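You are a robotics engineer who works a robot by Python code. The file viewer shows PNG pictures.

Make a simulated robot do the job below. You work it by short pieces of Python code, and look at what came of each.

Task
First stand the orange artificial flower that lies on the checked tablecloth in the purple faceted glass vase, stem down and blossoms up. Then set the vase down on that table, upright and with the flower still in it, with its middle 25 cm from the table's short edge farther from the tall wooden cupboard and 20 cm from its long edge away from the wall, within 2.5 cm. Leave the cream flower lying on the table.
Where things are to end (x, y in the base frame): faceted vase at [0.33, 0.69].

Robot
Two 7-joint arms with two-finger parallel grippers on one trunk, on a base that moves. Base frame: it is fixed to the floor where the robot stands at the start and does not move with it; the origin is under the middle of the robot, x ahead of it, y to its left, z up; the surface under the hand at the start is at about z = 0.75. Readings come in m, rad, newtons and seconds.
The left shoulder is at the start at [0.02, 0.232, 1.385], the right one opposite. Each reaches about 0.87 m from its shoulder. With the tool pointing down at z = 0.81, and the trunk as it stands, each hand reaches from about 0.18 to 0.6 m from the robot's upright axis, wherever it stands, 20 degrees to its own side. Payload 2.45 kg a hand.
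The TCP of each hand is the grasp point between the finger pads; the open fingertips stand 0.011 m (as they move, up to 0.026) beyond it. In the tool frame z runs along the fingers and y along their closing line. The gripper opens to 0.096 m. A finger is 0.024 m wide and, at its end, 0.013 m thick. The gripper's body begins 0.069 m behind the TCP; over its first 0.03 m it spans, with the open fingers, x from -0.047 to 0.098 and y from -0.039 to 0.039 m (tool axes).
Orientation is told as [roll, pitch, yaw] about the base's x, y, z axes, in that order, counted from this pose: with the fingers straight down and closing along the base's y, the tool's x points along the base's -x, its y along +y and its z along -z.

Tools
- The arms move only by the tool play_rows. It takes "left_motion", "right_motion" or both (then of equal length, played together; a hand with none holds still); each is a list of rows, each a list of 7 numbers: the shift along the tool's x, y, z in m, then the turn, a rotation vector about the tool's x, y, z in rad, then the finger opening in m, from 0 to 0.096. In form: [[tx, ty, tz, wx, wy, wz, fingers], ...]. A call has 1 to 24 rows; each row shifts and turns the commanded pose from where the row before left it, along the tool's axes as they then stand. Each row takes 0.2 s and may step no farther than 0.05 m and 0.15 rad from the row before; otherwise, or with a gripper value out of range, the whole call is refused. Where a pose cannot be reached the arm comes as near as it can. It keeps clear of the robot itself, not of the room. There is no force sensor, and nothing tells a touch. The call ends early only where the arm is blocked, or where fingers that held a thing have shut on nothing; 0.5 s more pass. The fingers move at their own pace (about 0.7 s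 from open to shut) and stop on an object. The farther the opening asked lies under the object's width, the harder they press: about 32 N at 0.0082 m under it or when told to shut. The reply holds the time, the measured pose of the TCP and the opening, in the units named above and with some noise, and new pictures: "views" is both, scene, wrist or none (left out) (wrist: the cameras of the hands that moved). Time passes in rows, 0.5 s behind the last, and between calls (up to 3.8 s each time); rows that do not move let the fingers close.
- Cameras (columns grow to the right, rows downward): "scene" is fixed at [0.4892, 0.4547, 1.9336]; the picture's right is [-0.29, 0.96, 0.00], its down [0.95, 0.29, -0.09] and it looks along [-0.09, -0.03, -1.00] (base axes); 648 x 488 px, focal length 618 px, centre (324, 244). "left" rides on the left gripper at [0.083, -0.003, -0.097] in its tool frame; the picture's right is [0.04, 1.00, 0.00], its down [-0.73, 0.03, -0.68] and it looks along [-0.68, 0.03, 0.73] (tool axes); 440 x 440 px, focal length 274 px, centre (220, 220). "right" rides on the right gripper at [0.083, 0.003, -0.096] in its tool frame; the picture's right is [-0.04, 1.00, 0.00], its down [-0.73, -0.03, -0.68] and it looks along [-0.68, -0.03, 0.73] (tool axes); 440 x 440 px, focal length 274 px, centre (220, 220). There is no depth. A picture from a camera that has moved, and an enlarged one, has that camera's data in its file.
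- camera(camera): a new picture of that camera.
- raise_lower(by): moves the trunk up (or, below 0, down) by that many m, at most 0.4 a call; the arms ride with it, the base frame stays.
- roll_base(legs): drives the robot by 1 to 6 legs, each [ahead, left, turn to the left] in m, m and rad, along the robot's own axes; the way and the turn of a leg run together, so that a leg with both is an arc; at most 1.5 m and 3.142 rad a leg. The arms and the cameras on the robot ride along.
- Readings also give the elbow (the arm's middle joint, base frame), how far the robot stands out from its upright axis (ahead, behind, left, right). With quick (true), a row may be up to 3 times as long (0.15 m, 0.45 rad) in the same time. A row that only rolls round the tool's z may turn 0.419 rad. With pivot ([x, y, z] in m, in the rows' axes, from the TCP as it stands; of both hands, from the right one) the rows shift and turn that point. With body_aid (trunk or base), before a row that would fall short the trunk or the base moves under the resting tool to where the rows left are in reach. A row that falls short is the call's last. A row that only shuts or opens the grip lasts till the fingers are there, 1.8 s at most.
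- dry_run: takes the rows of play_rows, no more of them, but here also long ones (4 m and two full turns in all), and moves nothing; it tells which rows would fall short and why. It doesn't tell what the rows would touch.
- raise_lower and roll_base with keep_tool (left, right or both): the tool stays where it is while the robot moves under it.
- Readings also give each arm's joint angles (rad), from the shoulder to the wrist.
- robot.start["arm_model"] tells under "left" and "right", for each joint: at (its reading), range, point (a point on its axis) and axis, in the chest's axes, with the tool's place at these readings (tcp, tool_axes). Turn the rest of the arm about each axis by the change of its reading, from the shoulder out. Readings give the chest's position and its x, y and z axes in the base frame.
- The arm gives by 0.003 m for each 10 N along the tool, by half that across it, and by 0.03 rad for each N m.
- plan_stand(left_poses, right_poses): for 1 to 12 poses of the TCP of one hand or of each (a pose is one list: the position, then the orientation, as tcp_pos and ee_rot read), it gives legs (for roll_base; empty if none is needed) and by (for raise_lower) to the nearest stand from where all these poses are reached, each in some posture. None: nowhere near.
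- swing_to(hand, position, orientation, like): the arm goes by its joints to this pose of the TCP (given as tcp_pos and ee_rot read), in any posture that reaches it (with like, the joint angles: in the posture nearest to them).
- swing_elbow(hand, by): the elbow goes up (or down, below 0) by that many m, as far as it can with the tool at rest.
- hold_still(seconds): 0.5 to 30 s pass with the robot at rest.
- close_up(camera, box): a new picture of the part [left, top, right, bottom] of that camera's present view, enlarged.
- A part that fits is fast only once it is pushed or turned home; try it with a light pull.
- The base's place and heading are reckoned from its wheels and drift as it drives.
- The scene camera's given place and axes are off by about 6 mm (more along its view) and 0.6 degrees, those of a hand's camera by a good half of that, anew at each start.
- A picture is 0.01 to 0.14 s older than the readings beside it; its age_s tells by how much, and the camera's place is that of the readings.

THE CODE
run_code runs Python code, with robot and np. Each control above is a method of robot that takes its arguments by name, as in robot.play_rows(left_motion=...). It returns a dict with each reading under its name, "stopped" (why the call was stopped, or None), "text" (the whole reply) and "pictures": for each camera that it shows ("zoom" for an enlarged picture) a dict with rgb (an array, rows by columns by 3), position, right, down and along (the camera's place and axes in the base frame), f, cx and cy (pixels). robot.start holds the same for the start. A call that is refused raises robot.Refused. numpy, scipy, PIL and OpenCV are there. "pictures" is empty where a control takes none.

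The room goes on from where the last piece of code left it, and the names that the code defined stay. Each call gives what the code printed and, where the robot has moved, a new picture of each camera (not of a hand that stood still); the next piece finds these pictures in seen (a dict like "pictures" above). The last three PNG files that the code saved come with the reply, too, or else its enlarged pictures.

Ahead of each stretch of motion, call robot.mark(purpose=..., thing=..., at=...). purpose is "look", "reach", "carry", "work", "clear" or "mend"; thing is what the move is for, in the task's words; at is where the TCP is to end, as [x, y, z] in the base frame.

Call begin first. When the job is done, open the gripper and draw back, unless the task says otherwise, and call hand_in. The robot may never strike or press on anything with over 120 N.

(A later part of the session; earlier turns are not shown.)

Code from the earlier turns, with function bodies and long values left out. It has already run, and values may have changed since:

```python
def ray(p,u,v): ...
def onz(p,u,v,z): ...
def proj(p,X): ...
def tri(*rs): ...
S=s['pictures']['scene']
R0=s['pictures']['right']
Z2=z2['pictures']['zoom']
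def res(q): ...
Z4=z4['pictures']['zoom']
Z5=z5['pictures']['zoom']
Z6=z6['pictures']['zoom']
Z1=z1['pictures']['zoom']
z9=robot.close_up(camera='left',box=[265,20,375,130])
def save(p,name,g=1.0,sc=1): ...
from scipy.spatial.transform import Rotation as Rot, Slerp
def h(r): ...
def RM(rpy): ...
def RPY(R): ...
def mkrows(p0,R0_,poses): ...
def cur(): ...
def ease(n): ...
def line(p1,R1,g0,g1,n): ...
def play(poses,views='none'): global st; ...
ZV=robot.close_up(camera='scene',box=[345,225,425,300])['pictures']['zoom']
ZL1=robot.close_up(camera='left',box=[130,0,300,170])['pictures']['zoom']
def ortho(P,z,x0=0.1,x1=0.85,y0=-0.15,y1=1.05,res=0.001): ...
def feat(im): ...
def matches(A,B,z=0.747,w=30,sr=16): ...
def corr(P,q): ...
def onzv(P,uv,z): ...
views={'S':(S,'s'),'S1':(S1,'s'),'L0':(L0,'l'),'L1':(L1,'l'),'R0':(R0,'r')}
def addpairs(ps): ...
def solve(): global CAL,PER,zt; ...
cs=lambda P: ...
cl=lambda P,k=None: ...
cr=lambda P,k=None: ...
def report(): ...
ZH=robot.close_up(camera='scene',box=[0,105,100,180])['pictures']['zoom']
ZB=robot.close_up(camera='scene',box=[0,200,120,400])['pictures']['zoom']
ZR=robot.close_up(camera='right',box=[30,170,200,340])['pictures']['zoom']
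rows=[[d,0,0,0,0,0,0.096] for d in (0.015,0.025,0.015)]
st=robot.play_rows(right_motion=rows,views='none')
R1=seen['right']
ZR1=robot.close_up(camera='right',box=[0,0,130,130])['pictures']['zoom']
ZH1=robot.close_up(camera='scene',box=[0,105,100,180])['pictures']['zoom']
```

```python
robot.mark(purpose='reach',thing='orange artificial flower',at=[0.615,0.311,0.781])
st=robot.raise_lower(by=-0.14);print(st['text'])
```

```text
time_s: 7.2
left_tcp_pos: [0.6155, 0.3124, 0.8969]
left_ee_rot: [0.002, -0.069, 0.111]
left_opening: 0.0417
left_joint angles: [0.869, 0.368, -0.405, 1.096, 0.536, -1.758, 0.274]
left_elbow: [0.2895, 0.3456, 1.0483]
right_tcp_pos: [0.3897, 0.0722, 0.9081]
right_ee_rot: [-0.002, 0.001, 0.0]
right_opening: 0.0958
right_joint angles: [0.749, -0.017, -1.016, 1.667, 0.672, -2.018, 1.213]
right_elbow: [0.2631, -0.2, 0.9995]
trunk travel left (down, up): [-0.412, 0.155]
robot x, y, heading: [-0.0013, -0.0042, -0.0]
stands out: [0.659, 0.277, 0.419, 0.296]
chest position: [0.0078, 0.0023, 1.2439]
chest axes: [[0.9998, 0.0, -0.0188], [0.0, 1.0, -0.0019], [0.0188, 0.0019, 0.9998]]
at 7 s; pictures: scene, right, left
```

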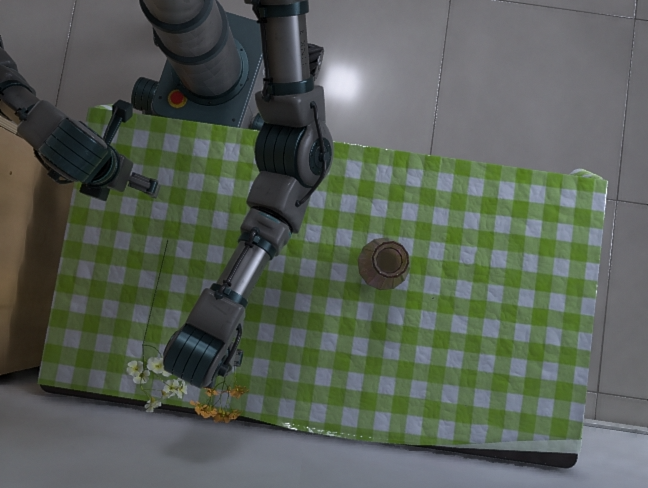

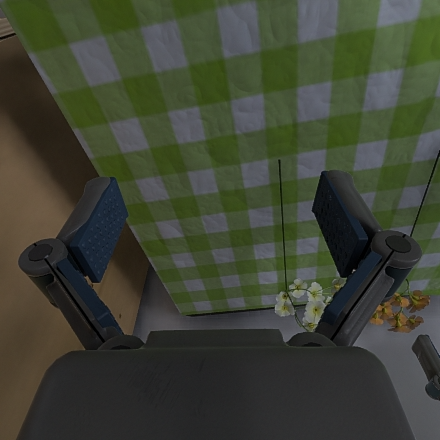

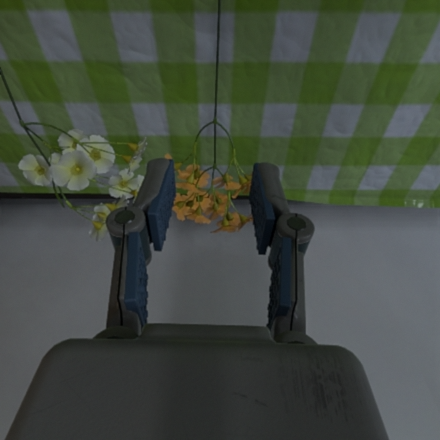

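```python
L2=seen['left'];R2=seen['right'];st2=st
views['L2']=(L2,'l');views['R2']=(R2,'r');addpairs([('L2','S'),('L2','L1'),('R2','S'),('R2','R1')]);solve();report()
ZL2=robot.close_up(camera='left',box=[130,100,300,270])['pictures']['zoom'];save(ZL2,'a.png',0.6,2)
fork=tri(ray(cs(Z6),343,99),ray(cr(Z5,'R0'),303,326),ray(cl(ZL1,'L1'),226,173),ray(cl(L2,'L2'),215.5,122));print(fork)
fork=fork[0];tip=tri(ray(cs(Z1),443,55),ray(cl(Z4,'L0'),101,41),ray(cr(Z5,'R0'),361,39))[0]
ax=(fork-tip)/np.linalg.norm(fork-tip);print(np.linalg.norm(fork-tip),np.arctan2(ax[1],ax[0]),np.arcsin(ax[2]))
# pad corners in tool frame
p,R=cur()
for uv,y in (((172,160),-.0208),((161,251),-.0208),((254,164),.0208),((259,254),.0208)):
    o,d=ray(cl(L2),*uv);o=R.T@(o-p);d=R.T@d;print(o+d*(y-o[1])/d[1])
```

```text
L2 S 23
L2 L1 20
R2 S 60
R2 R1 64
zt 0.7481047906664304 0.00242463727903082 rms 0.43343701501534576 {'s': array([-0.0034, -0.0016,  0.0122,  0.0041,  0.    ,  0.0005]), 'l': array([ 0.0026,  0.0011, -0.0022,  0.0072, -0.0029, -0.0078]), 'r': array([ 0.0005,  0.0006,  0.0016, -0.0023,  0.0022, -0.0033])} {'L0': array([-0.    ,  0.0002,  0.0003, -0.0023,  0.0002, -0.0006]), 'L1': array([-0.0002, -0.    , -0.0002, -0.0002,  0.0001, -0.0005]), 'R0': array([-0.0004,  0.    ,  0.0005,  0.0003, -0.0008, -0.001 ]), 'R1': array([ 0.    ,  0.    , -0.0006, -0.0001, -0.0001, -0.    ]), 'L2': array([ 0.0003, -0.0001, -0.0001,  0.0045, -0.0006,  0.0005]), 'R2': array([ 0.0003,  0.    ,  0.0001, -0.0004,  0.0011,  0.0007])} [0.003  0.0029 0.0029 0.0022 0.0022 0.0023 0.0021 0.0021 0.0021 0.0018
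 0.002  0.0019 0.0022 0.0022 0.0022 0.0012 0.0019 0.0019]
tip (array([0.4381, 0.2913, 0.7494]), [0.0009974609794636826, 0.0008364291812047478, 0.0005551194477852078])
fork (array([0.6351, 0.313 , 0.7723]), [0.0005691813071347856, 0.0010592457672279657, 0.0006326132240466931])
fork2 (array([0.6774, 0.3186, 0.7778]), [5.25830654600949e-06, 5.258306545875007e-06])
back [ 0.8035 -0.1052  0.    ]
front [ 0.3484 -0.1776  0.    ]
c1 [ 0.2602 -0.0987  0.7481]
c2 [0.1013 0.9025 0.7481]
c3 [0.6345 0.9841 0.7481]
c4 [ 0.7895 -0.0135  0.7481]
rim [0.386  0.5348 0.8989 0.0317] 0.0006445515647725548
neck in [0.3893 0.5299 0.9377 0.0205] 0.006402013216504336
belly [0.3865 0.5346 0.792  0.0488] 0.00016166455821891408
(array([0.6356, 0.3129, 0.7712]), [0.00045393095147749164, 0.000951069351323334, 0.00048059920397493114, 0.0005422460811023037])
0.19947379576982566 0.11076272263494048 0.11345230689453815
[ 0.0176 -0.0208  0.0088]
[ 0.0013 -0.0208 -0.0314]
[0.0025 0.0208 0.0342]
[-0.0142  0.0208 -0.0179]
at 7 s; pictures: a.png
```

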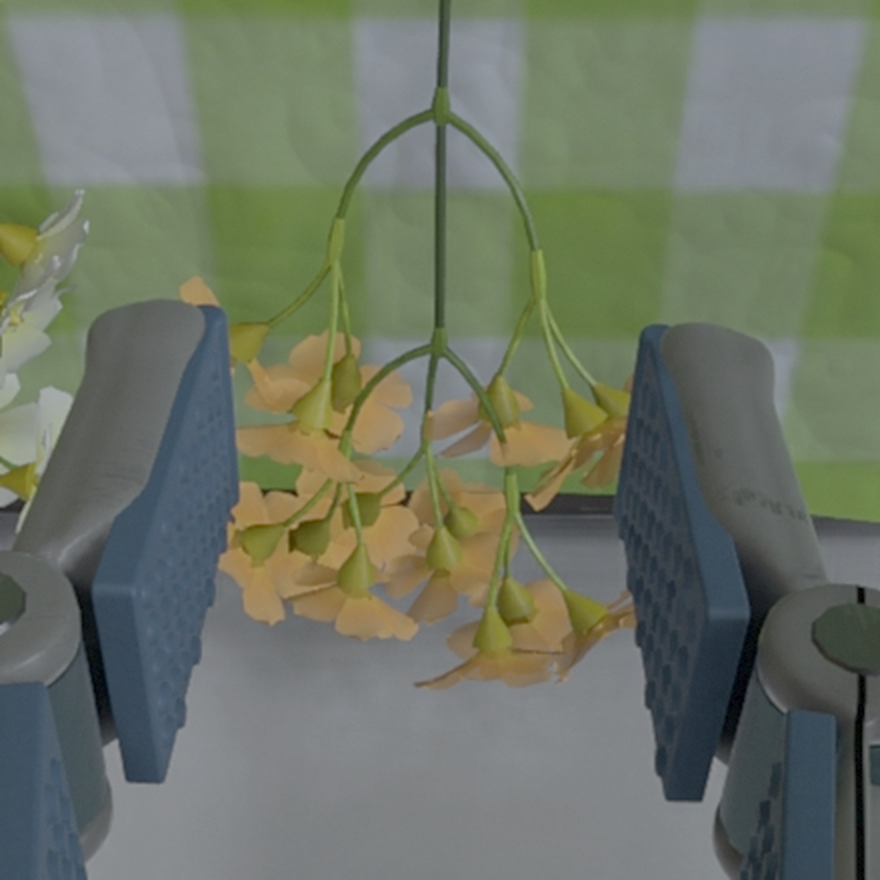

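```python
Rg=RM([0,-0.113,0.111]);pg=tip+0.180*ax-0.012*Rg[:,2]+[0,-0.002,0];print(pg)
tipT=np.array([0.180,0,0.012])
V=np.array([0.386,0.534]);G=np.array([0.333,0.688])
for psi in (0.45,0.65):
    Ri=RM([0,-np.radians(74),psi]);Rv=RM([0,-np.radians(68),psi])
    poses=[(pg,Rg,.03),(pg+[-0.01,0,0.06],Rg,0),(np.r_[V,0.925]-Ri@tipT,Ri,0),(np.r_[V,0.76]-Ri@tipT-0.022*np.array([np.cos(psi),np.sin(psi),0]),Ri,0),
       (np.r_[V,0.87],Rv,.096),(np.r_[V,0.9],Rv,.04),(np.r_[G,0.9],Rv,.04),(np.r_[G,0.87],Rv,.04),(np.r_[G,0.87]-0.11*Rv[:,2],Rv,.096)]
    print(psi,robot.dry_run(left_motion=mkrows(*cur(),poses))['text'])
```

```text
[0.615  0.3086 0.781 ]
0.45 every row is in reach
0.65 every row is in reach
at 7 s; pictures: scene
```

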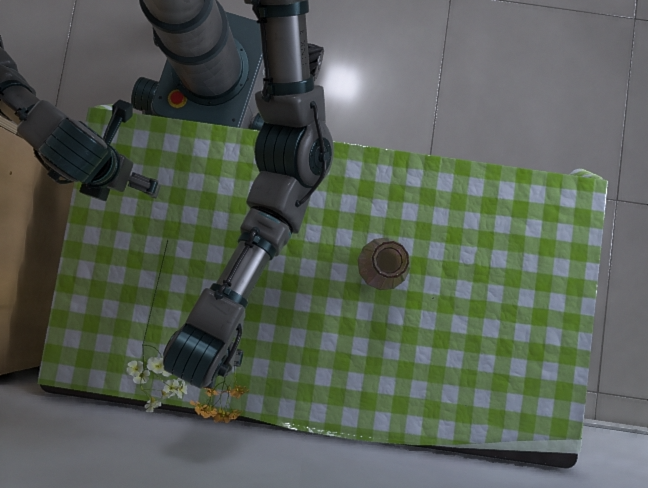

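```python
robot.mark(purpose='reach',thing='orange artificial flower',at=[float(x) for x in pg])
play(line(pg,Rg,0.04,0.026,7));
```

```text
time_s: 9.2
left_tcp_pos: [0.6149, 0.3091, 0.7812]
left_ee_rot: [-0.006, -0.114, 0.12]
left_opening: 0.0253
left_joint angles: [0.778, 0.309, -0.424, 0.874, 0.483, -1.428, 0.227]
left_elbow: [0.2746, 0.3243, 1.0245]
right_tcp_pos: [0.3901, 0.0722, 0.9076]
right_ee_rot: [-0.002, 0.001, -0.002]
right_opening: 0.0958
right_joint angles: [0.749, -0.017, -1.016, 1.665, 0.672, -2.018, 1.211]
right_elbow: [0.2631, -0.2, 0.9995]
left joints allow a turn about the tool's z of: [3.316, -3.142]
trunk travel left (down, up): [-0.412, 0.155]
robot x, y, heading: [-0.0014, -0.0042, -0.0]
stands out: [0.655, 0.276, 0.397, 0.296]
chest position: [0.008, 0.0022, 1.2438]
chest axes: [[0.9998, 0.0, -0.0191], [0.0, 1.0, -0.0018], [0.0191, 0.0018, 0.9998]]
at 9 s; pictures: scene, left
```

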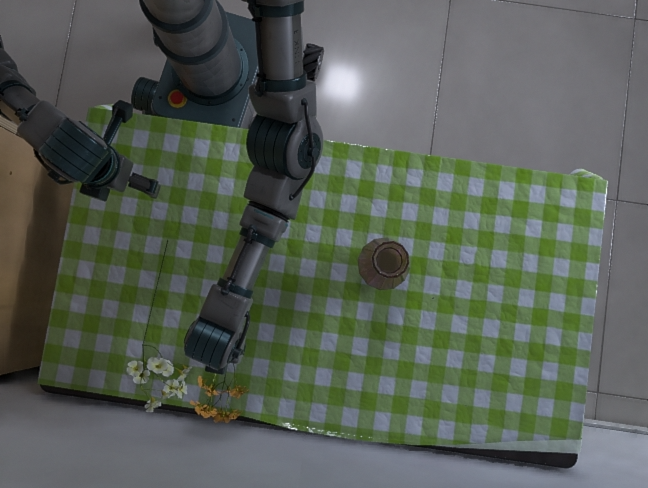

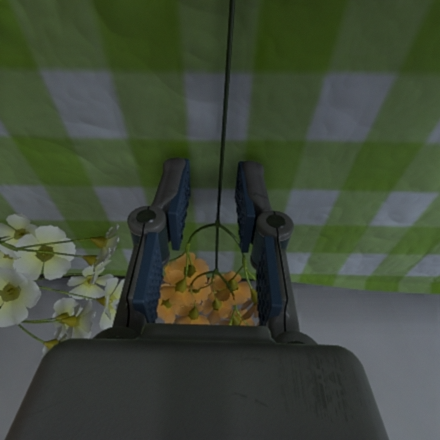

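```python
L3=seen['left'];st3=st
ZL3=robot.close_up(camera='left',box=[150,150,290,290])['pictures']['zoom'];save(ZL3,'a.png',0.6,2)
p,R=cur()
f3=tri(ray(cl(ZL1,'L1'),226,173),ray(cl(ZL2,'L2'),220.5,57),ray(cl(L3),218,224));print(f3,R.T@(f3[0]-p))
f4=tri(ray(cl(ZL1,'L1'),224.5,269),ray(cl(ZL2,'L2'),219.5,174),ray(cl(L3),216,271));print(f4,R.T@(f4[0]-p))
print(R.T@(tip-p))
```

```text
(array([0.6363, 0.3132, 0.7707]), [0.00039774024990200127, 0.00032235259908469627, 0.0006911883270616356]) [-0.0204  0.0016  0.0129]
(array([0.6784, 0.3188, 0.7757]), [0.00039716862472468793, 0.00024065869075883477, 0.00045517783910210607]) [-0.0632  0.0021  0.0128]
[0.1798 0.0032 0.0121]
at 9 s; pictures: a.png
```

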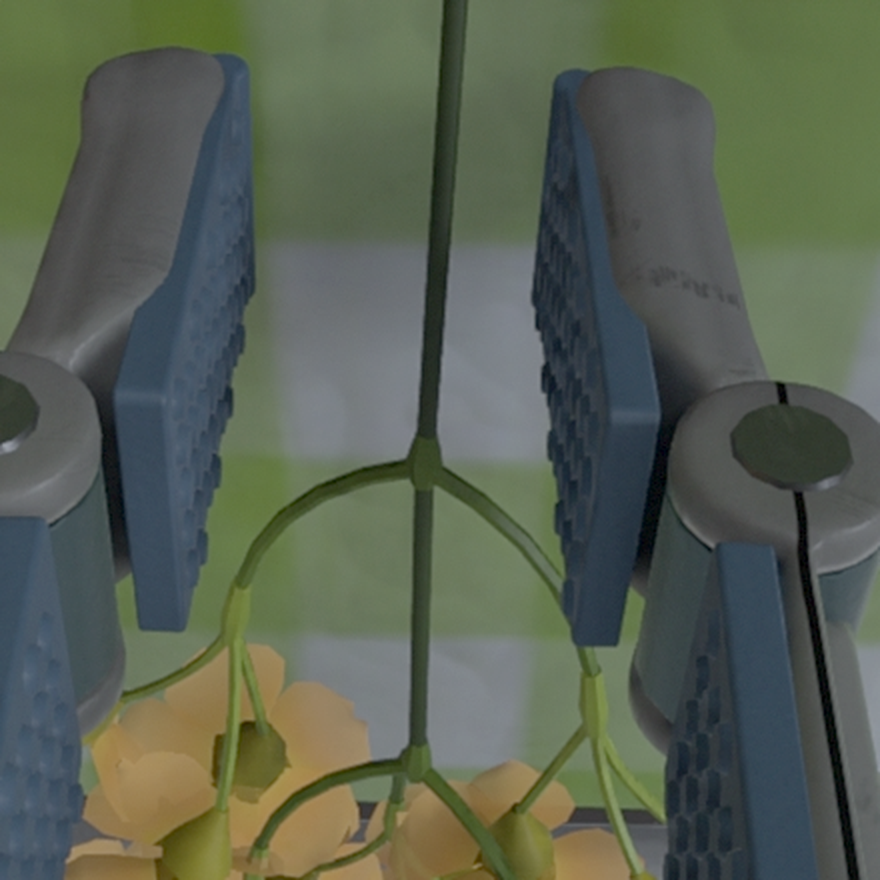

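```python
st=robot.play_rows(left_motion=[[0,0.002,0,0,0,0,0.013],[0,0,0,0,0,0,0.0]],views='none');print(st['text'])
```

```text
time_s: 9.9
left_tcp_pos: [0.6159, 0.3125, 0.7805]
left_ee_rot: [-0.006, -0.114, 0.12]
left_opening: 0.0015
left_joint angles: [0.782, 0.311, -0.422, 0.871, 0.485, -1.428, 0.22]
left_elbow: [0.2718, 0.3256, 1.0269]
right_tcp_pos: [0.3901, 0.0723, 0.9076]
right_ee_rot: [-0.002, 0.001, 0.0]
right_opening: 0.0958
right_joint angles: [0.749, -0.017, -1.016, 1.665, 0.672, -2.018, 1.211]
right_elbow: [0.2631, -0.2, 0.9995]
left joints allow a turn about the tool's z of: [3.316, -3.142]
trunk travel left (down, up): [-0.412, 0.155]
robot x, y, heading: [-0.0014, -0.0042, -0.0]
stands out: [0.655, 0.276, 0.398, 0.296]
chest position: [0.0081, 0.0022, 1.2438]
chest axes: [[0.9998, 0.0, -0.0192], [0.0, 1.0, -0.0019], [0.0192, 0.0019, 0.9998]]
at 10 s; pictures: scene, left
```

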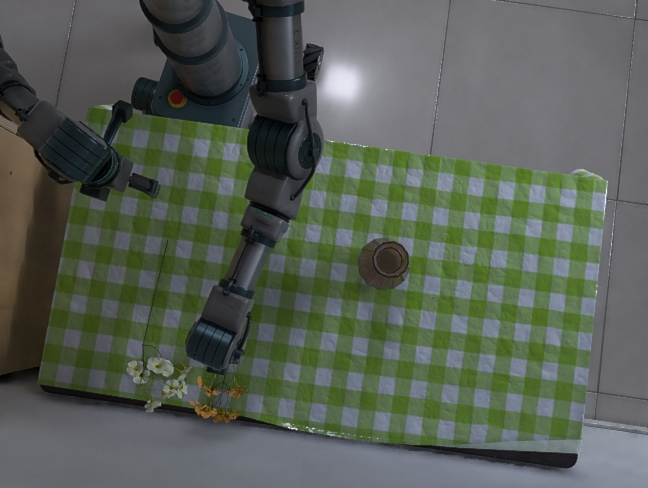

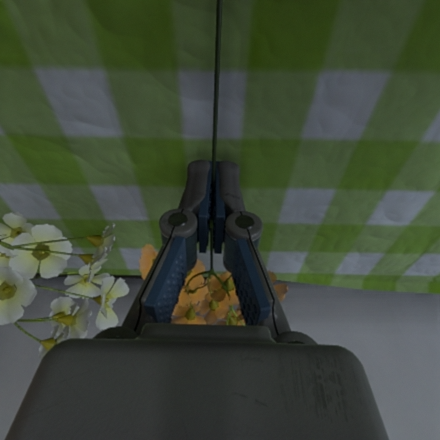

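```python
L4=seen['left'];st4=st
ZL4=robot.close_up(camera='left',box=[120,150,310,340])['pictures']['zoom']
psi=0.55;e=np.array([np.cos(psi),np.sin(psi),0])
Ri=RM([0,-np.radians(77),psi]);pa=np.r_[V,0.925]+0.003*e-Ri@tipT
p,R=cur();sl=Slerp([0,1],Rot.from_matrix([R,Ri]))
def bez(P,t): return (1-t)**3*P[0]+3*t*(1-t)**2*P[1]+3*t*t*(1-t)*P[2]+t**3*P[3]
P=[p,p+[-0.005,0,0.16],pa+[0.07,-0.10,0.0],pa]
poses=[]
for t in ease(21):
    u=np.clip((t-0.08)/0.92,0,1)
    poses.append((bez(P,t),sl(u).as_matrix(),0.0))
rows=np.array(mkrows(p,R,poses));print(np.linalg.norm(rows[:,:3],axis=1).max(),np.linalg.norm(rows[:,3:6],axis=1).max())
tips=np.array([q+Q@tipT for q,Q,g in poses]);print(np.c_[tips,np.linalg.norm(tips[:,:2]-V,axis=1)])
d=robot.dry_run(left_motion=rows.tolist())['text'];print(d)
near=np.linalg.norm(tips[:,:2]-V,axis=1)<0.07
if d.startswith('every') and tips[near,2].min()>0.915 and tips[1:,2].min()>0.752:
    robot.mark(purpose='carry',thing='orange artificial flower',at=[0.402,0.544,0.936])
    play(poses)
```

```text
0.039051390057610984 0.10519843840846958
[[0.4396 0.2912 0.7508 0.2487]
 [0.4392 0.2914 0.7588 0.2484]
 [0.4381 0.2922 0.7719 0.2474]
 [0.4361 0.2938 0.7882 0.2454]
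 [0.4347 0.2952 0.7995 0.2437]
 [0.4323 0.2992 0.8127 0.2393]
 [0.4288 0.3064 0.8273 0.2316]
 [0.4242 0.3173 0.8426 0.2201]
 [0.4188 0.332  0.8582 0.2047]
 [0.4129 0.3502 0.8732 0.1857]
 [0.4069 0.3714 0.887  0.1639]
 [0.4014 0.3946 0.899  0.1403]
 [0.3966 0.4187 0.9089 0.1158]
 [0.3928 0.4426 0.9165 0.0916]
 [0.3902 0.4652 0.9216 0.0689]
 [0.3886 0.4857 0.9246 0.0484]
 [0.3879 0.5031 0.9259 0.0309]
 [0.3879 0.5171 0.9261 0.017 ]
 [0.3882 0.5273 0.9257 0.007 ]
 [0.3884 0.5335 0.9252 0.0025]
 [0.3886 0.5356 0.925  0.003 ]]
every row is in reach
time_s: 14.6
left_tcp_pos: [0.4137, 0.5477, 1.1055]
left_ee_rot: [0.007, -1.342, 0.542]
left_opening: 0.0015
left_joint angles: [-0.281, 0.644, 0.578, 2.347, 0.131, -1.065, 0.623]
left_elbow: [-0.0296, 0.4528, 0.9831]
right_tcp_pos: [0.3903, 0.0724, 0.9078]
right_ee_rot: [-0.004, 0.001, -0.002]
right_opening: 0.0958
right_joint angles: [0.75, -0.016, -1.014, 1.662, 0.674, -2.016, 1.208]
right_elbow: [0.2631, -0.2, 0.9995]
left joints allow a turn about the tool's z of: [4.538, -4.014]
trunk travel left (down, up): [-0.412, 0.155]
robot x, y, heading: [-0.0014, -0.0042, -0.0]
stands out: [0.444, 0.276, 0.572, 0.295]
chest position: [0.0067, 0.0035, 1.2435]
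chest axes: [[0.9998, 0.0, -0.0177], [0.0, 1.0, -0.0029], [0.0177, 0.0029, 0.9998]]
at 15 s; pictures: scene, left, 044_zoom.png
```

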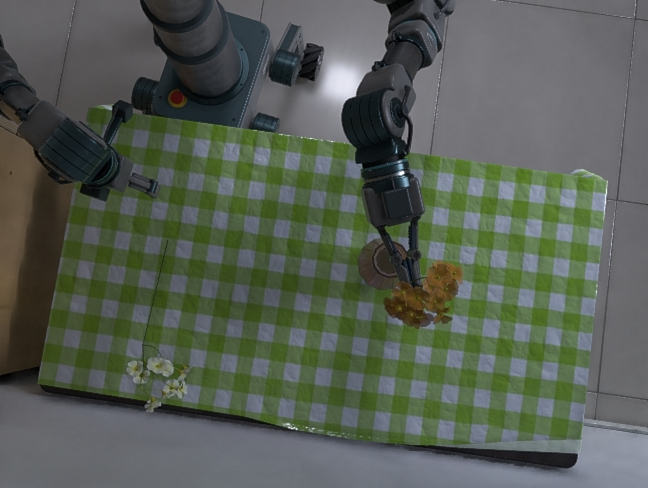

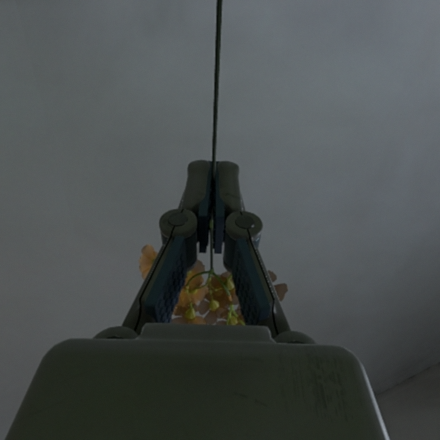

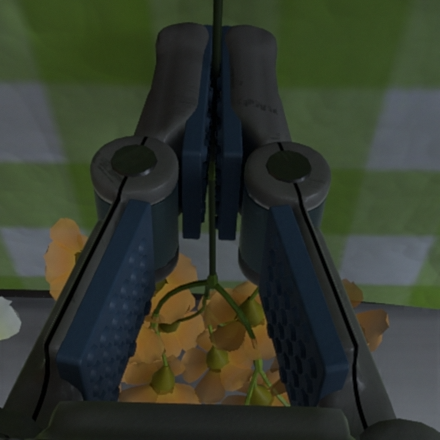

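```python
ZL5=robot.close_up(camera='left',box=[120,150,310,340])['pictures']['zoom']
ZS5=robot.close_up(camera='scene',box=[345,225,455,310])['pictures']['zoom']
p,R=cur();print(p+R@tipT,proj(cs(ZS5),p+R@tipT),proj(cs(ZS5),p+R@[0,0,0.012]))
save(ZS5,'a.png',0.6)
save(dict(rgb=np.hstack([ZL4['rgb'],ZL5['rgb']])),'b.png',0.6,2);
```

```text
[0.3887 0.5327 0.9275] [270.7387 197.2133] [396.8793 314.9002]
at 15 s; pictures: a.png, b.png
```

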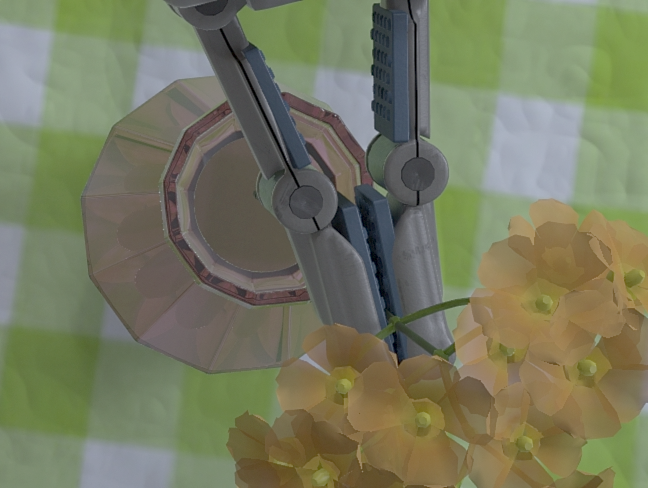

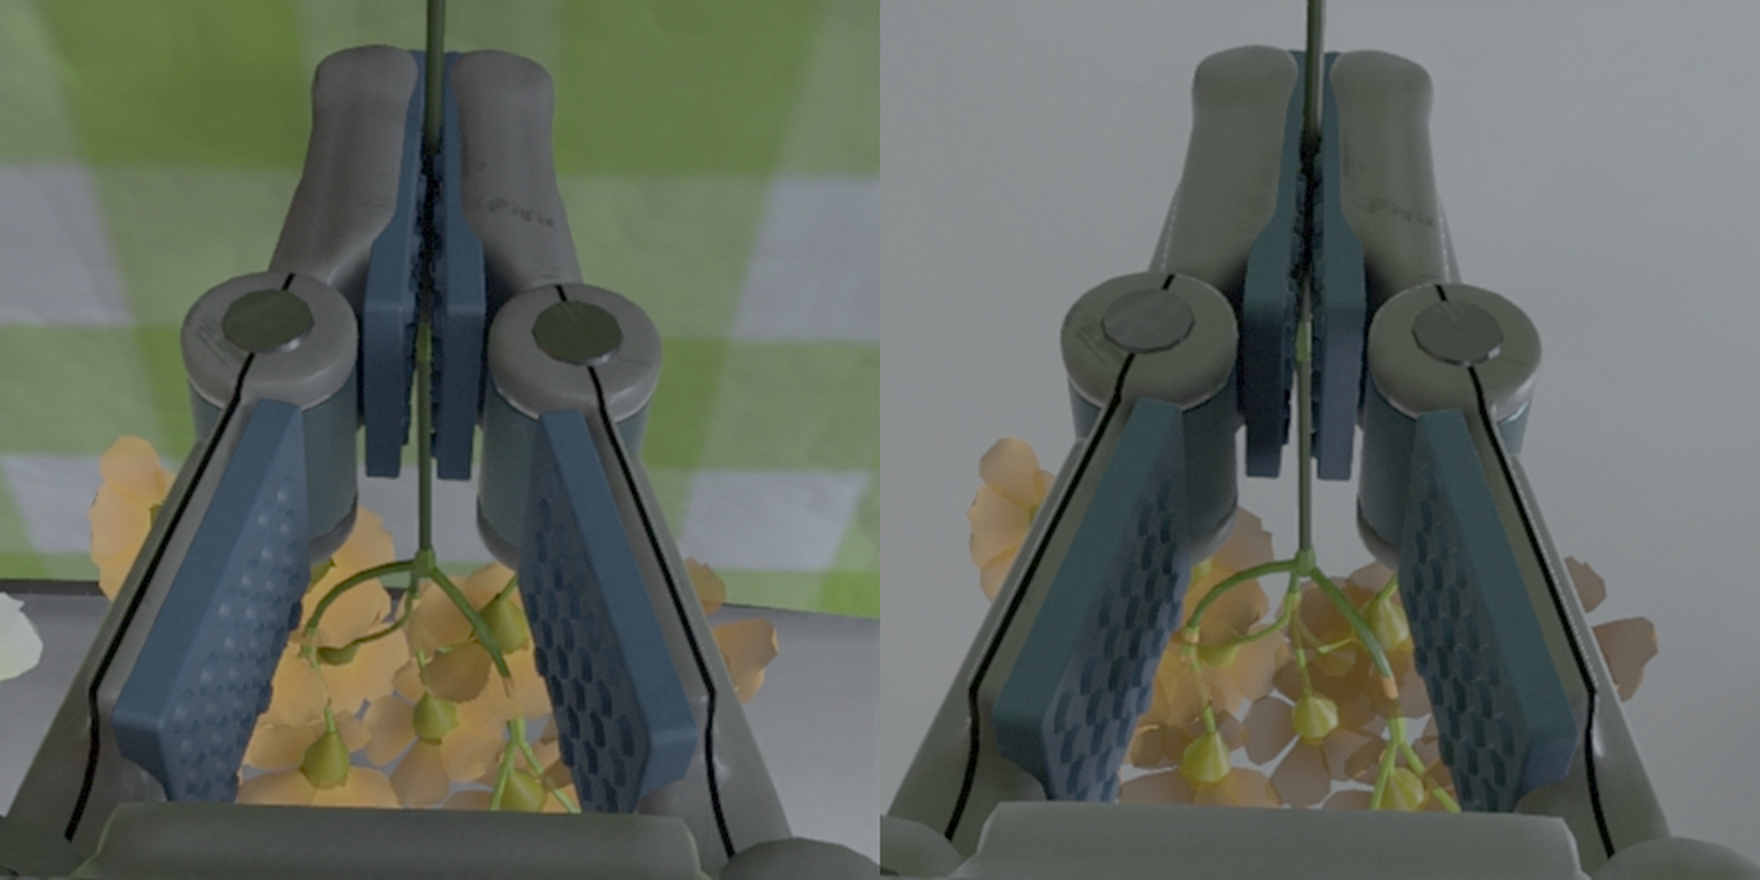

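```python
tipT=np.array([0.180,-0.003,0.012])
Rj=RM([0,-np.radians(76),psi]);pj=np.r_[V,0.760]-0.019*e-Rj@tipT;print(pj)
poses=line(pj,Rj,0,0,11)
d=robot.dry_run(left_motion=mkrows(*cur(),poses))['text'];print(d)
if d.startswith('every'):
    robot.mark(purpose='carry',thing='orange artificial flower',at=[float(x) for x in pj])
    play(poses)
    ZL6=robot.close_up(camera='left',box=[120,150,310,340])['pictures']['zoom']
    ZS6=robot.close_up(camera='scene',box=[345,225,455,310])['pictures']['zoom']
    save(ZS6,'a.png',0.6);save(dict(rgb=np.hstack([ZL5['rgb'],ZL6['rgb']])),'b.png',0.6)
    L6=robot.camera(camera='left')['pictures']['left'];save(L6,'c.png',0.6,2)
```

```text
[0.3954 0.5433 0.9376]
every row is in reach
time_s: 17.7
left_tcp_pos: [0.3949, 0.5452, 0.9376]
left_ee_rot: [0.014, -1.333, 0.533]
left_opening: 0.0015
left_joint angles: [-0.403, 0.328, 0.471, 2.096, -0.14, -0.576, 0.613]
left_elbow: [-0.0839, 0.3539, 0.942]
right_tcp_pos: [0.3902, 0.0724, 0.9079]
right_ee_rot: [-0.002, 0.001, 0.0]
right_opening: 0.0958
right_joint angles: [0.75, -0.016, -1.014, 1.66, 0.674, -2.016, 1.208]
right_elbow: [0.2631, -0.2, 0.9995]
left joints allow a turn about the tool's z of: [5.236, -3.491]
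trunk travel left (down, up): [-0.412, 0.155]
robot x, y, heading: [-0.0014, -0.0042, -0.0]
stands out: [0.439, 0.276, 0.569, 0.296]
chest position: [0.0064, 0.0031, 1.2433]
chest axes: [[0.9998, 0.0, -0.0175], [0.0, 1.0, -0.0025], [0.0175, 0.0025, 0.9998]]
at 18 s; pictures: scene, left, a.png, b.png, c.png
```

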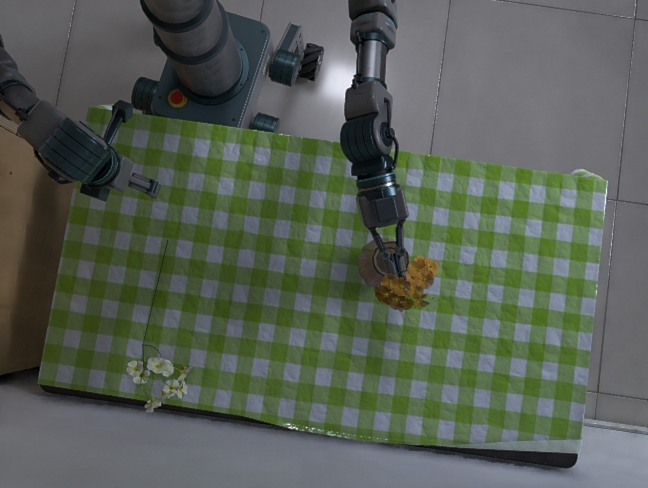

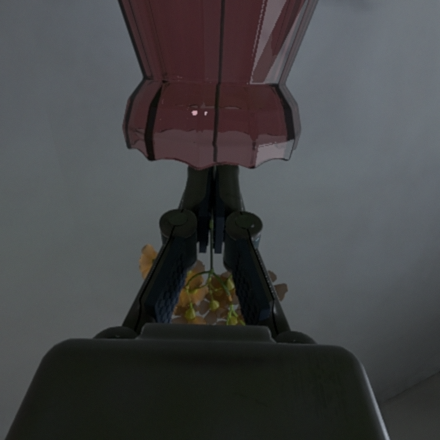

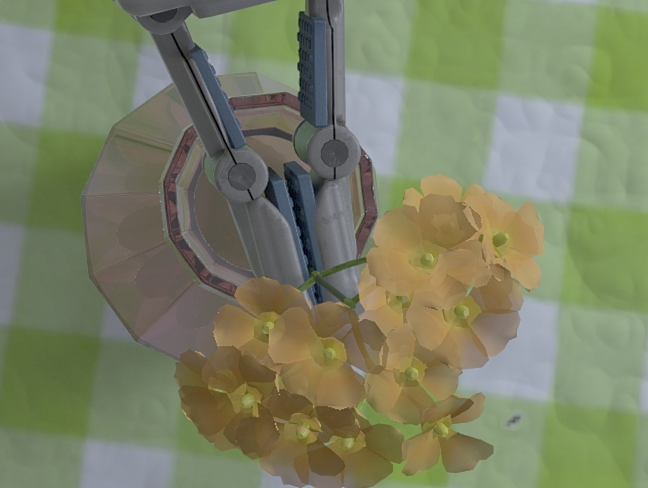

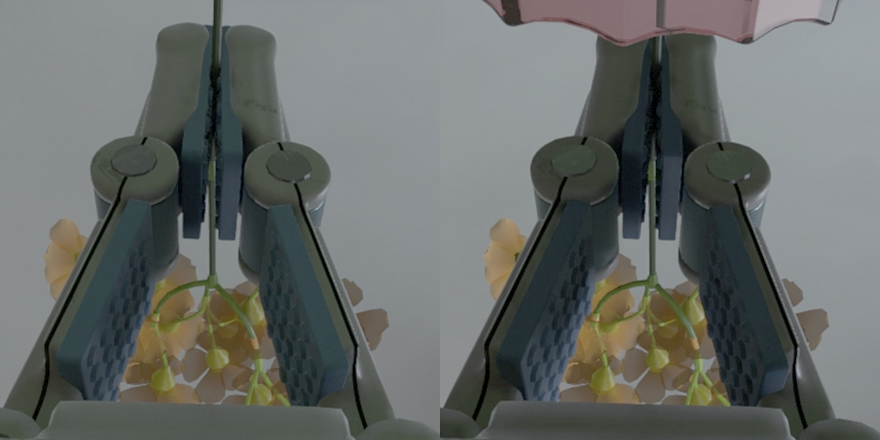

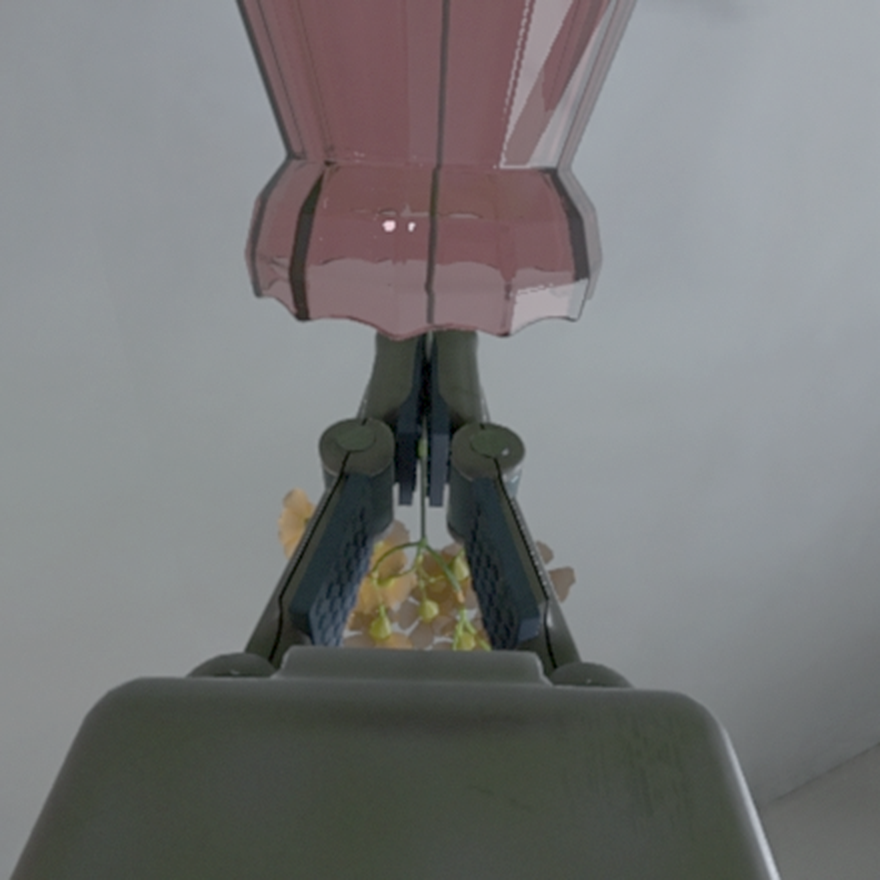

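```python
def prof(P,uv,V=V):
    o,d=ray(P,*uv);t=((V-o[:2])@d[:2])/(d[:2]@d[:2]);X=o+t*d
    return float(np.cross(e[:3],np.r_[X[:2]-V,0])[2]),float(X[2])
for uv in [(119,0),(318,0),(131,40),(301,42),(143,79),(285,84),(127,102),(298,108),(123,128),(301,132),(127,148),(297,150)]: print(uv,np.round(prof(cl(L6),uv),4))
rimpts=[(129,148),(151,161),(202,169),(252,169),(289,160)]
for z in (0.895,0.899,0.903,0.907): print(z,[np.round(np.linalg.norm(onz(cl(L6),*uv,z)[:2]-V),4) for uv in rimpts])
ZN=robot.close_up(camera='left',box=[110,0,330,220])['pictures']['zoom'];save(ZN,'a.png',0.55,2);
```

```text
(119, 0) [-0.0242  0.8656]
(318, 0) [0.03   0.8635]
(131, 40) [-0.0222  0.8746]
(301, 42) [0.0275 0.873 ]
(143, 79) [-0.02    0.8847]
(285, 84) [0.0249 0.8842]
(127, 102) [-0.025   0.8913]
(298, 108) [0.0295 0.8908]
(123, 128) [-0.0268  0.8992]
(301, 132) [0.0315 0.8979]
(127, 148) [-0.0264  0.9057]
(297, 150) [0.0313 0.9039]
0.895 [np.float64(0.051), np.float64(0.0575), np.float64(0.0602), np.float64(0.06), np.float64(0.0558)]
0.899 [np.float64(0.0384), np.float64(0.0452), np.float64(0.0481), np.float64(0.0482), np.float64(0.0443)]
0.903 [np.float64(0.0294), np.float64(0.0338), np.float64(0.036), np.float64(0.0369), np.float64(0.0351)]
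0.907 [np.float64(0.0276), np.float64(0.0244), np.float64(0.0239), np.float64(0.0266), np.float64(0.0306)]
at 18 s; pictures: a.png
```

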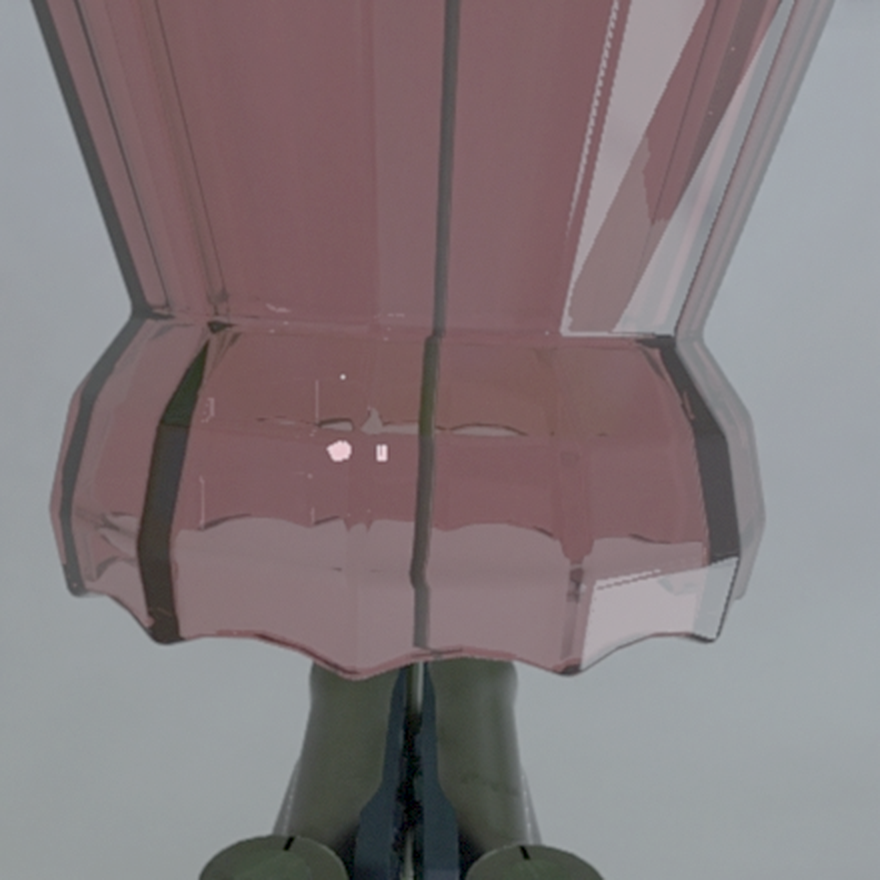

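```python
bS=[(343,82),(255,91),(184,141),(147,221),(155,311),(208,386),(292,423),(381,415),(453,363),(489,281)]
print([round(float(np.degrees(np.arctan2(*(onz(cs(ZV),*uv,0.792)[:2]-[0.3865,0.5346])[::-1]))%30),1) for uv in bS])
robot.mark(purpose='clear',thing='orange artificial flower',at=[float(x) for x in pj])
st=robot.play_rows(left_motion=[[0,0,0,0,0,0,0.014],[0,0,0,0,0,0,0.09]],views='none');print(st['text'])
ZS7=robot.close_up(camera='scene',box=[330,225,470,335])['pictures']['zoom'];save(ZS7,'a.png',0.6)
L7=robot.camera(camera='left')['pictures']['left'];save(L7,'c.png',0.6,2);
```

```text
[8.2, 8.0, 7.2, 6.8, 7.0, 7.4, 7.9, 7.7, 7.4, 7.4]
time_s: 19.1
left_tcp_pos: [0.396, 0.5455, 0.9385]
left_ee_rot: [0.005, -1.329, 0.541]
left_opening: 0.0895
left_joint angles: [-0.401, 0.335, 0.469, 2.096, -0.133, -0.583, 0.614]
left_elbow: [-0.08, 0.3601, 0.9411]
right_tcp_pos: [0.3903, 0.0724, 0.9078]
right_ee_rot: [-0.004, 0.001, 0.0]
right_opening: 0.0958
right_joint angles: [0.75, -0.016, -1.014, 1.66, 0.674, -2.016, 1.208]
right_elbow: [0.2631, -0.2, 0.9995]
left joints allow a turn about the tool's z of: [5.236, -3.491]
trunk travel left (down, up): [-0.412, 0.155]
robot x, y, heading: [-0.0014, -0.0042, -0.0]
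stands out: [0.44, 0.276, 0.603, 0.296]
chest position: [0.0064, 0.0031, 1.2433]
chest axes: [[0.9998, 0.0, -0.0175], [0.0, 1.0, -0.0026], [0.0175, 0.0026, 0.9998]]
at 19 s; pictures: scene, left, a.png, c.png
```

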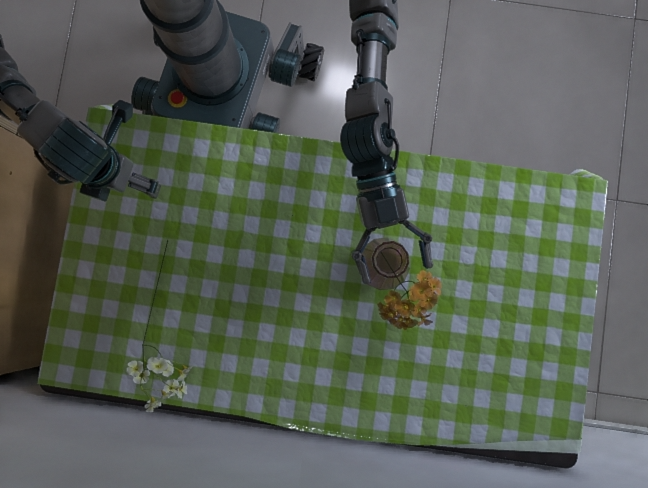

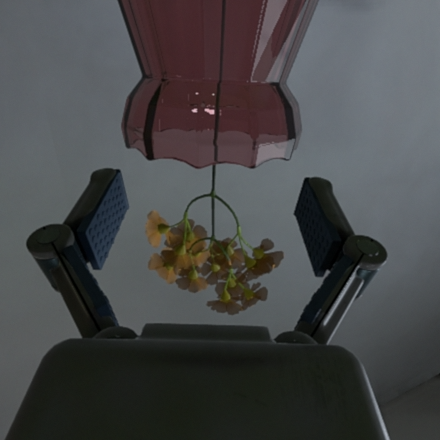

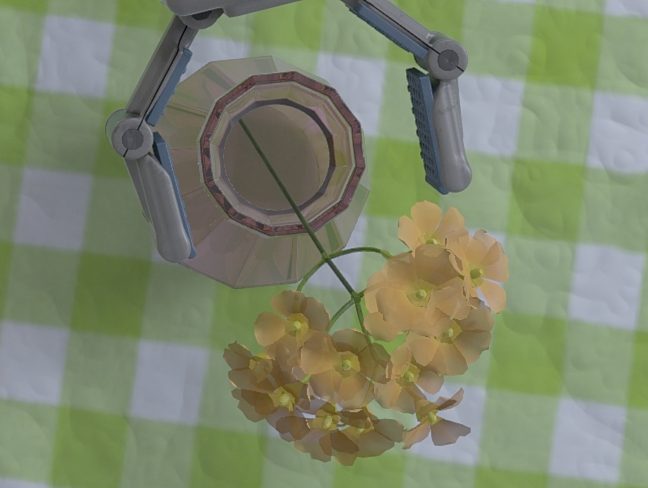

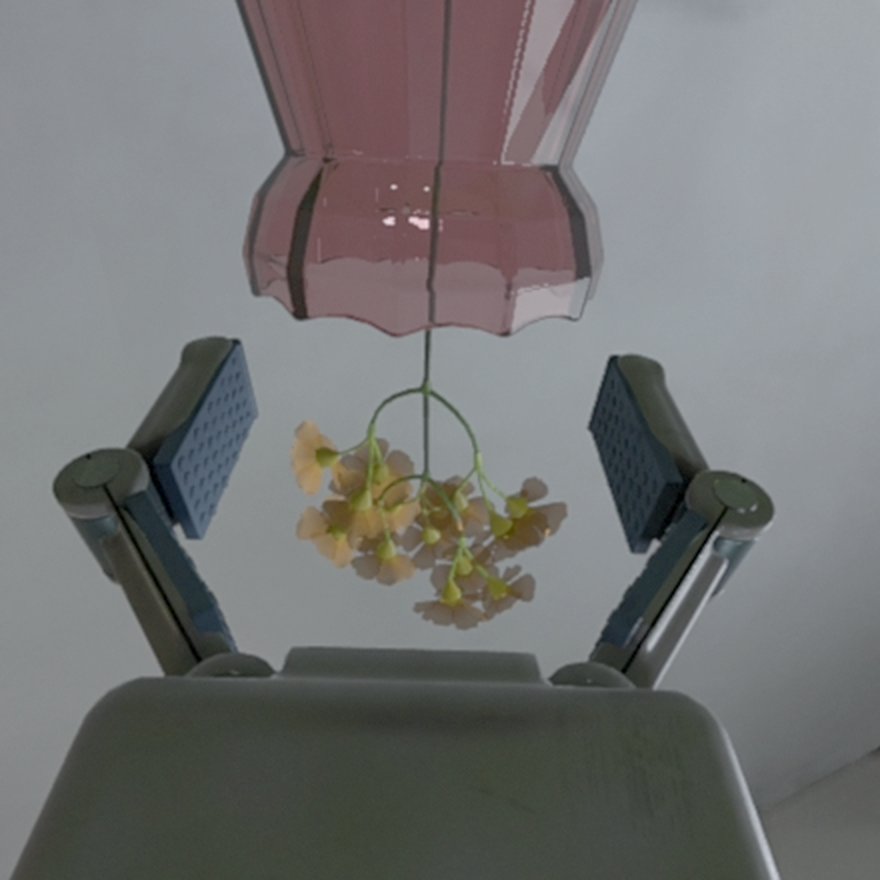

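```python
psv=0.393;ev=np.array([np.cos(psv),np.sin(psv),0])
Rv=RM([0,-np.radians(72),psv]);pv=np.array([0.3862,0.5347,0.877])+0.002*ev
G=np.array([0.334,0.688]);pG=np.r_[G,0.877]+0.002*ev
poses=line(pv,Rv,0.09,0.09,6)
d=robot.dry_run(left_motion=mkrows(*cur(),poses+[(pv+[0,0,.03],Rv,.05),(pG+[0,0,.03],Rv,.05),(pG,Rv,.05),(pG-0.11*Rv[:,2],Rv,.09)]))['text'];print(d)
if d.startswith('every'):
    robot.mark(purpose='reach',thing='purple faceted glass vase',at=[float(x) for x in pv])
    play(poses)
    ZS8=robot.close_up(camera='scene',box=[330,225,470,335])['pictures']['zoom'];save(ZS8,'a.png',0.6)
    L8=robot.camera(camera='left')['pictures']['left'];save(L8,'c.png',0.6,2)
```

```text
every row is in reach
time_s: 20.8
left_tcp_pos: [0.3879, 0.5337, 0.8762]
left_ee_rot: [0.013, -1.255, 0.382]
left_opening: 0.0895
left_joint angles: [-0.503, 0.424, 0.408, 1.969, -0.023, -0.396, 0.602]
left_elbow: [-0.1058, 0.3856, 0.965]
right_tcp_pos: [0.3902, 0.0725, 0.9079]
right_ee_rot: [-0.002, 0.001, 0.0]
right_opening: 0.0958
right_joint angles: [0.75, -0.016, -1.014, 1.66, 0.674, -2.014, 1.208]
right_elbow: [0.2631, -0.2, 0.9995]
left joints allow a turn about the tool's z of: [5.236, -5.411]
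trunk travel left (down, up): [-0.412, 0.155]
robot x, y, heading: [-0.0014, -0.0042, -0.0]
stands out: [0.439, 0.276, 0.593, 0.296]
chest position: [0.0063, 0.0032, 1.2433]
chest axes: [[0.9998, 0.0, -0.0174], [0.0, 1.0, -0.0027], [0.0174, 0.0027, 0.9998]]
at 21 s; pictures: scene, left, a.png, c.png
```

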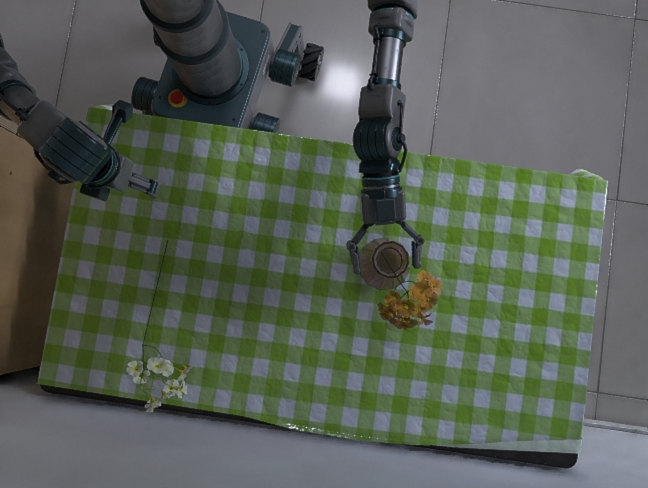

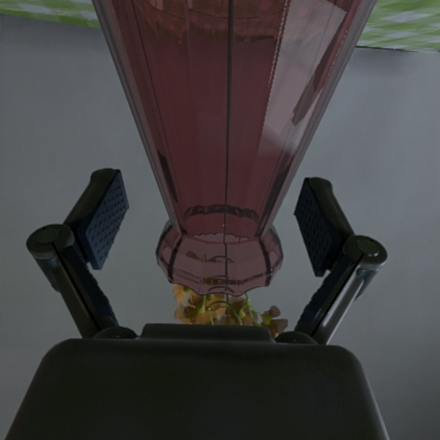

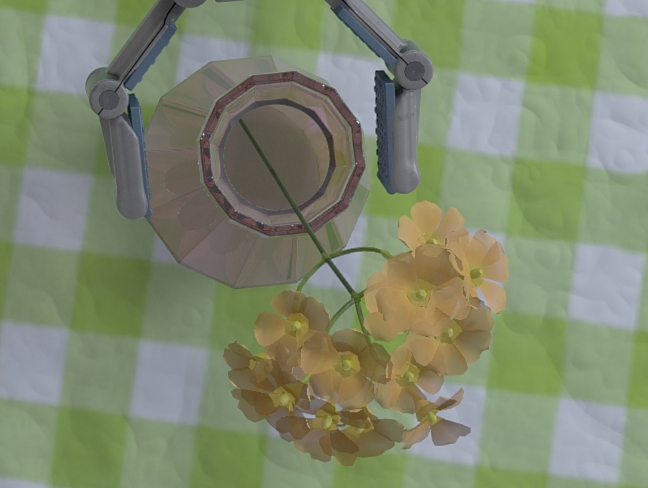

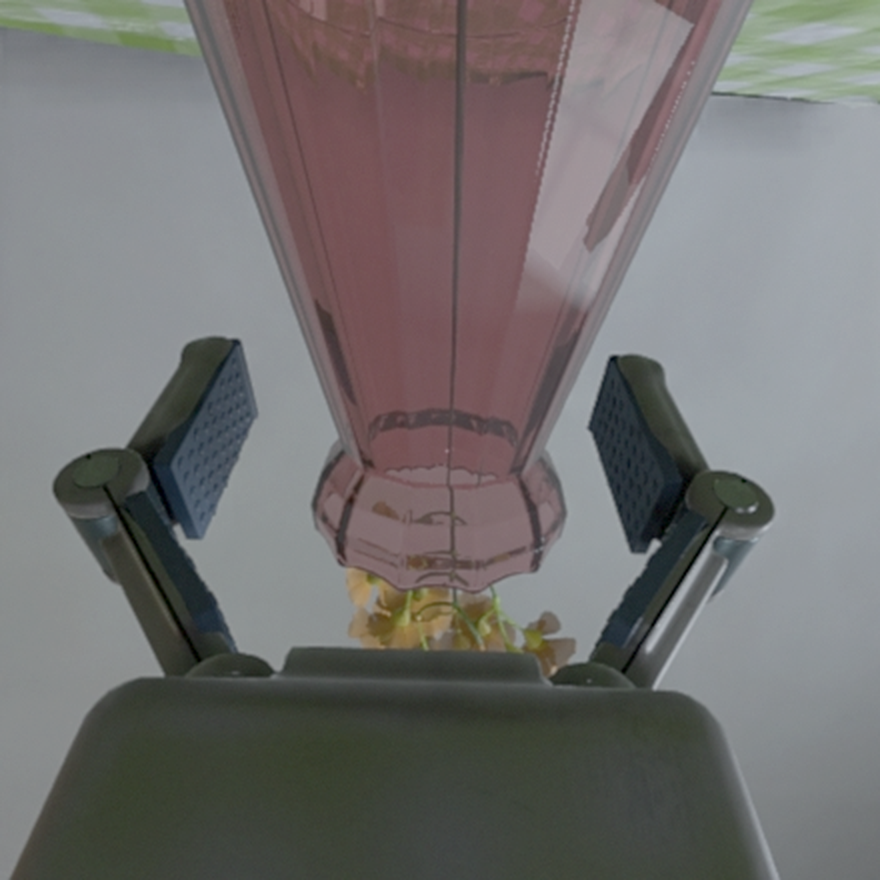

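```python
st=robot.play_rows(left_motion=[[0,0.0035,0,0,0,0,0.075],[0,0,0,0,0,0,0.060],[0,0,0,0,0,0,0.046]],views='none');print(st['text'])
ZS9=robot.close_up(camera='scene',box=[330,225,470,335])['pictures']['zoom'];save(ZS9,'a.png',0.6)
L9=robot.camera(camera='left')['pictures']['left'];save(L9,'c.png',0.6,2);
```

```text
time_s: 21.8
left_tcp_pos: [0.3865, 0.5373, 0.8771]
left_ee_rot: [0.008, -1.252, 0.387]
left_opening: 0.0564
left_joint angles: [-0.508, 0.431, 0.412, 1.967, -0.014, -0.394, 0.606]
left_elbow: [-0.1072, 0.3876, 0.9652]
right_tcp_pos: [0.3902, 0.0724, 0.9079]
right_ee_rot: [-0.002, 0.001, 0.0]
right_opening: 0.0958
right_joint angles: [0.75, -0.016, -1.014, 1.66, 0.674, -2.014, 1.208]
right_elbow: [0.2631, -0.2, 0.9995]
left joints allow a turn about the tool's z of: [5.236, -5.411]
trunk travel left (down, up): [-0.412, 0.155]
robot x, y, heading: [-0.0014, -0.0042, -0.0]
stands out: [0.439, 0.277, 0.584, 0.296]
chest position: [0.0062, 0.0032, 1.2433]
chest axes: [[0.9999, 0.0, -0.0173], [0.0, 1.0, -0.0026], [0.0173, 0.0026, 0.9998]]
at 22 s; pictures: scene, left, a.png, c.png
```

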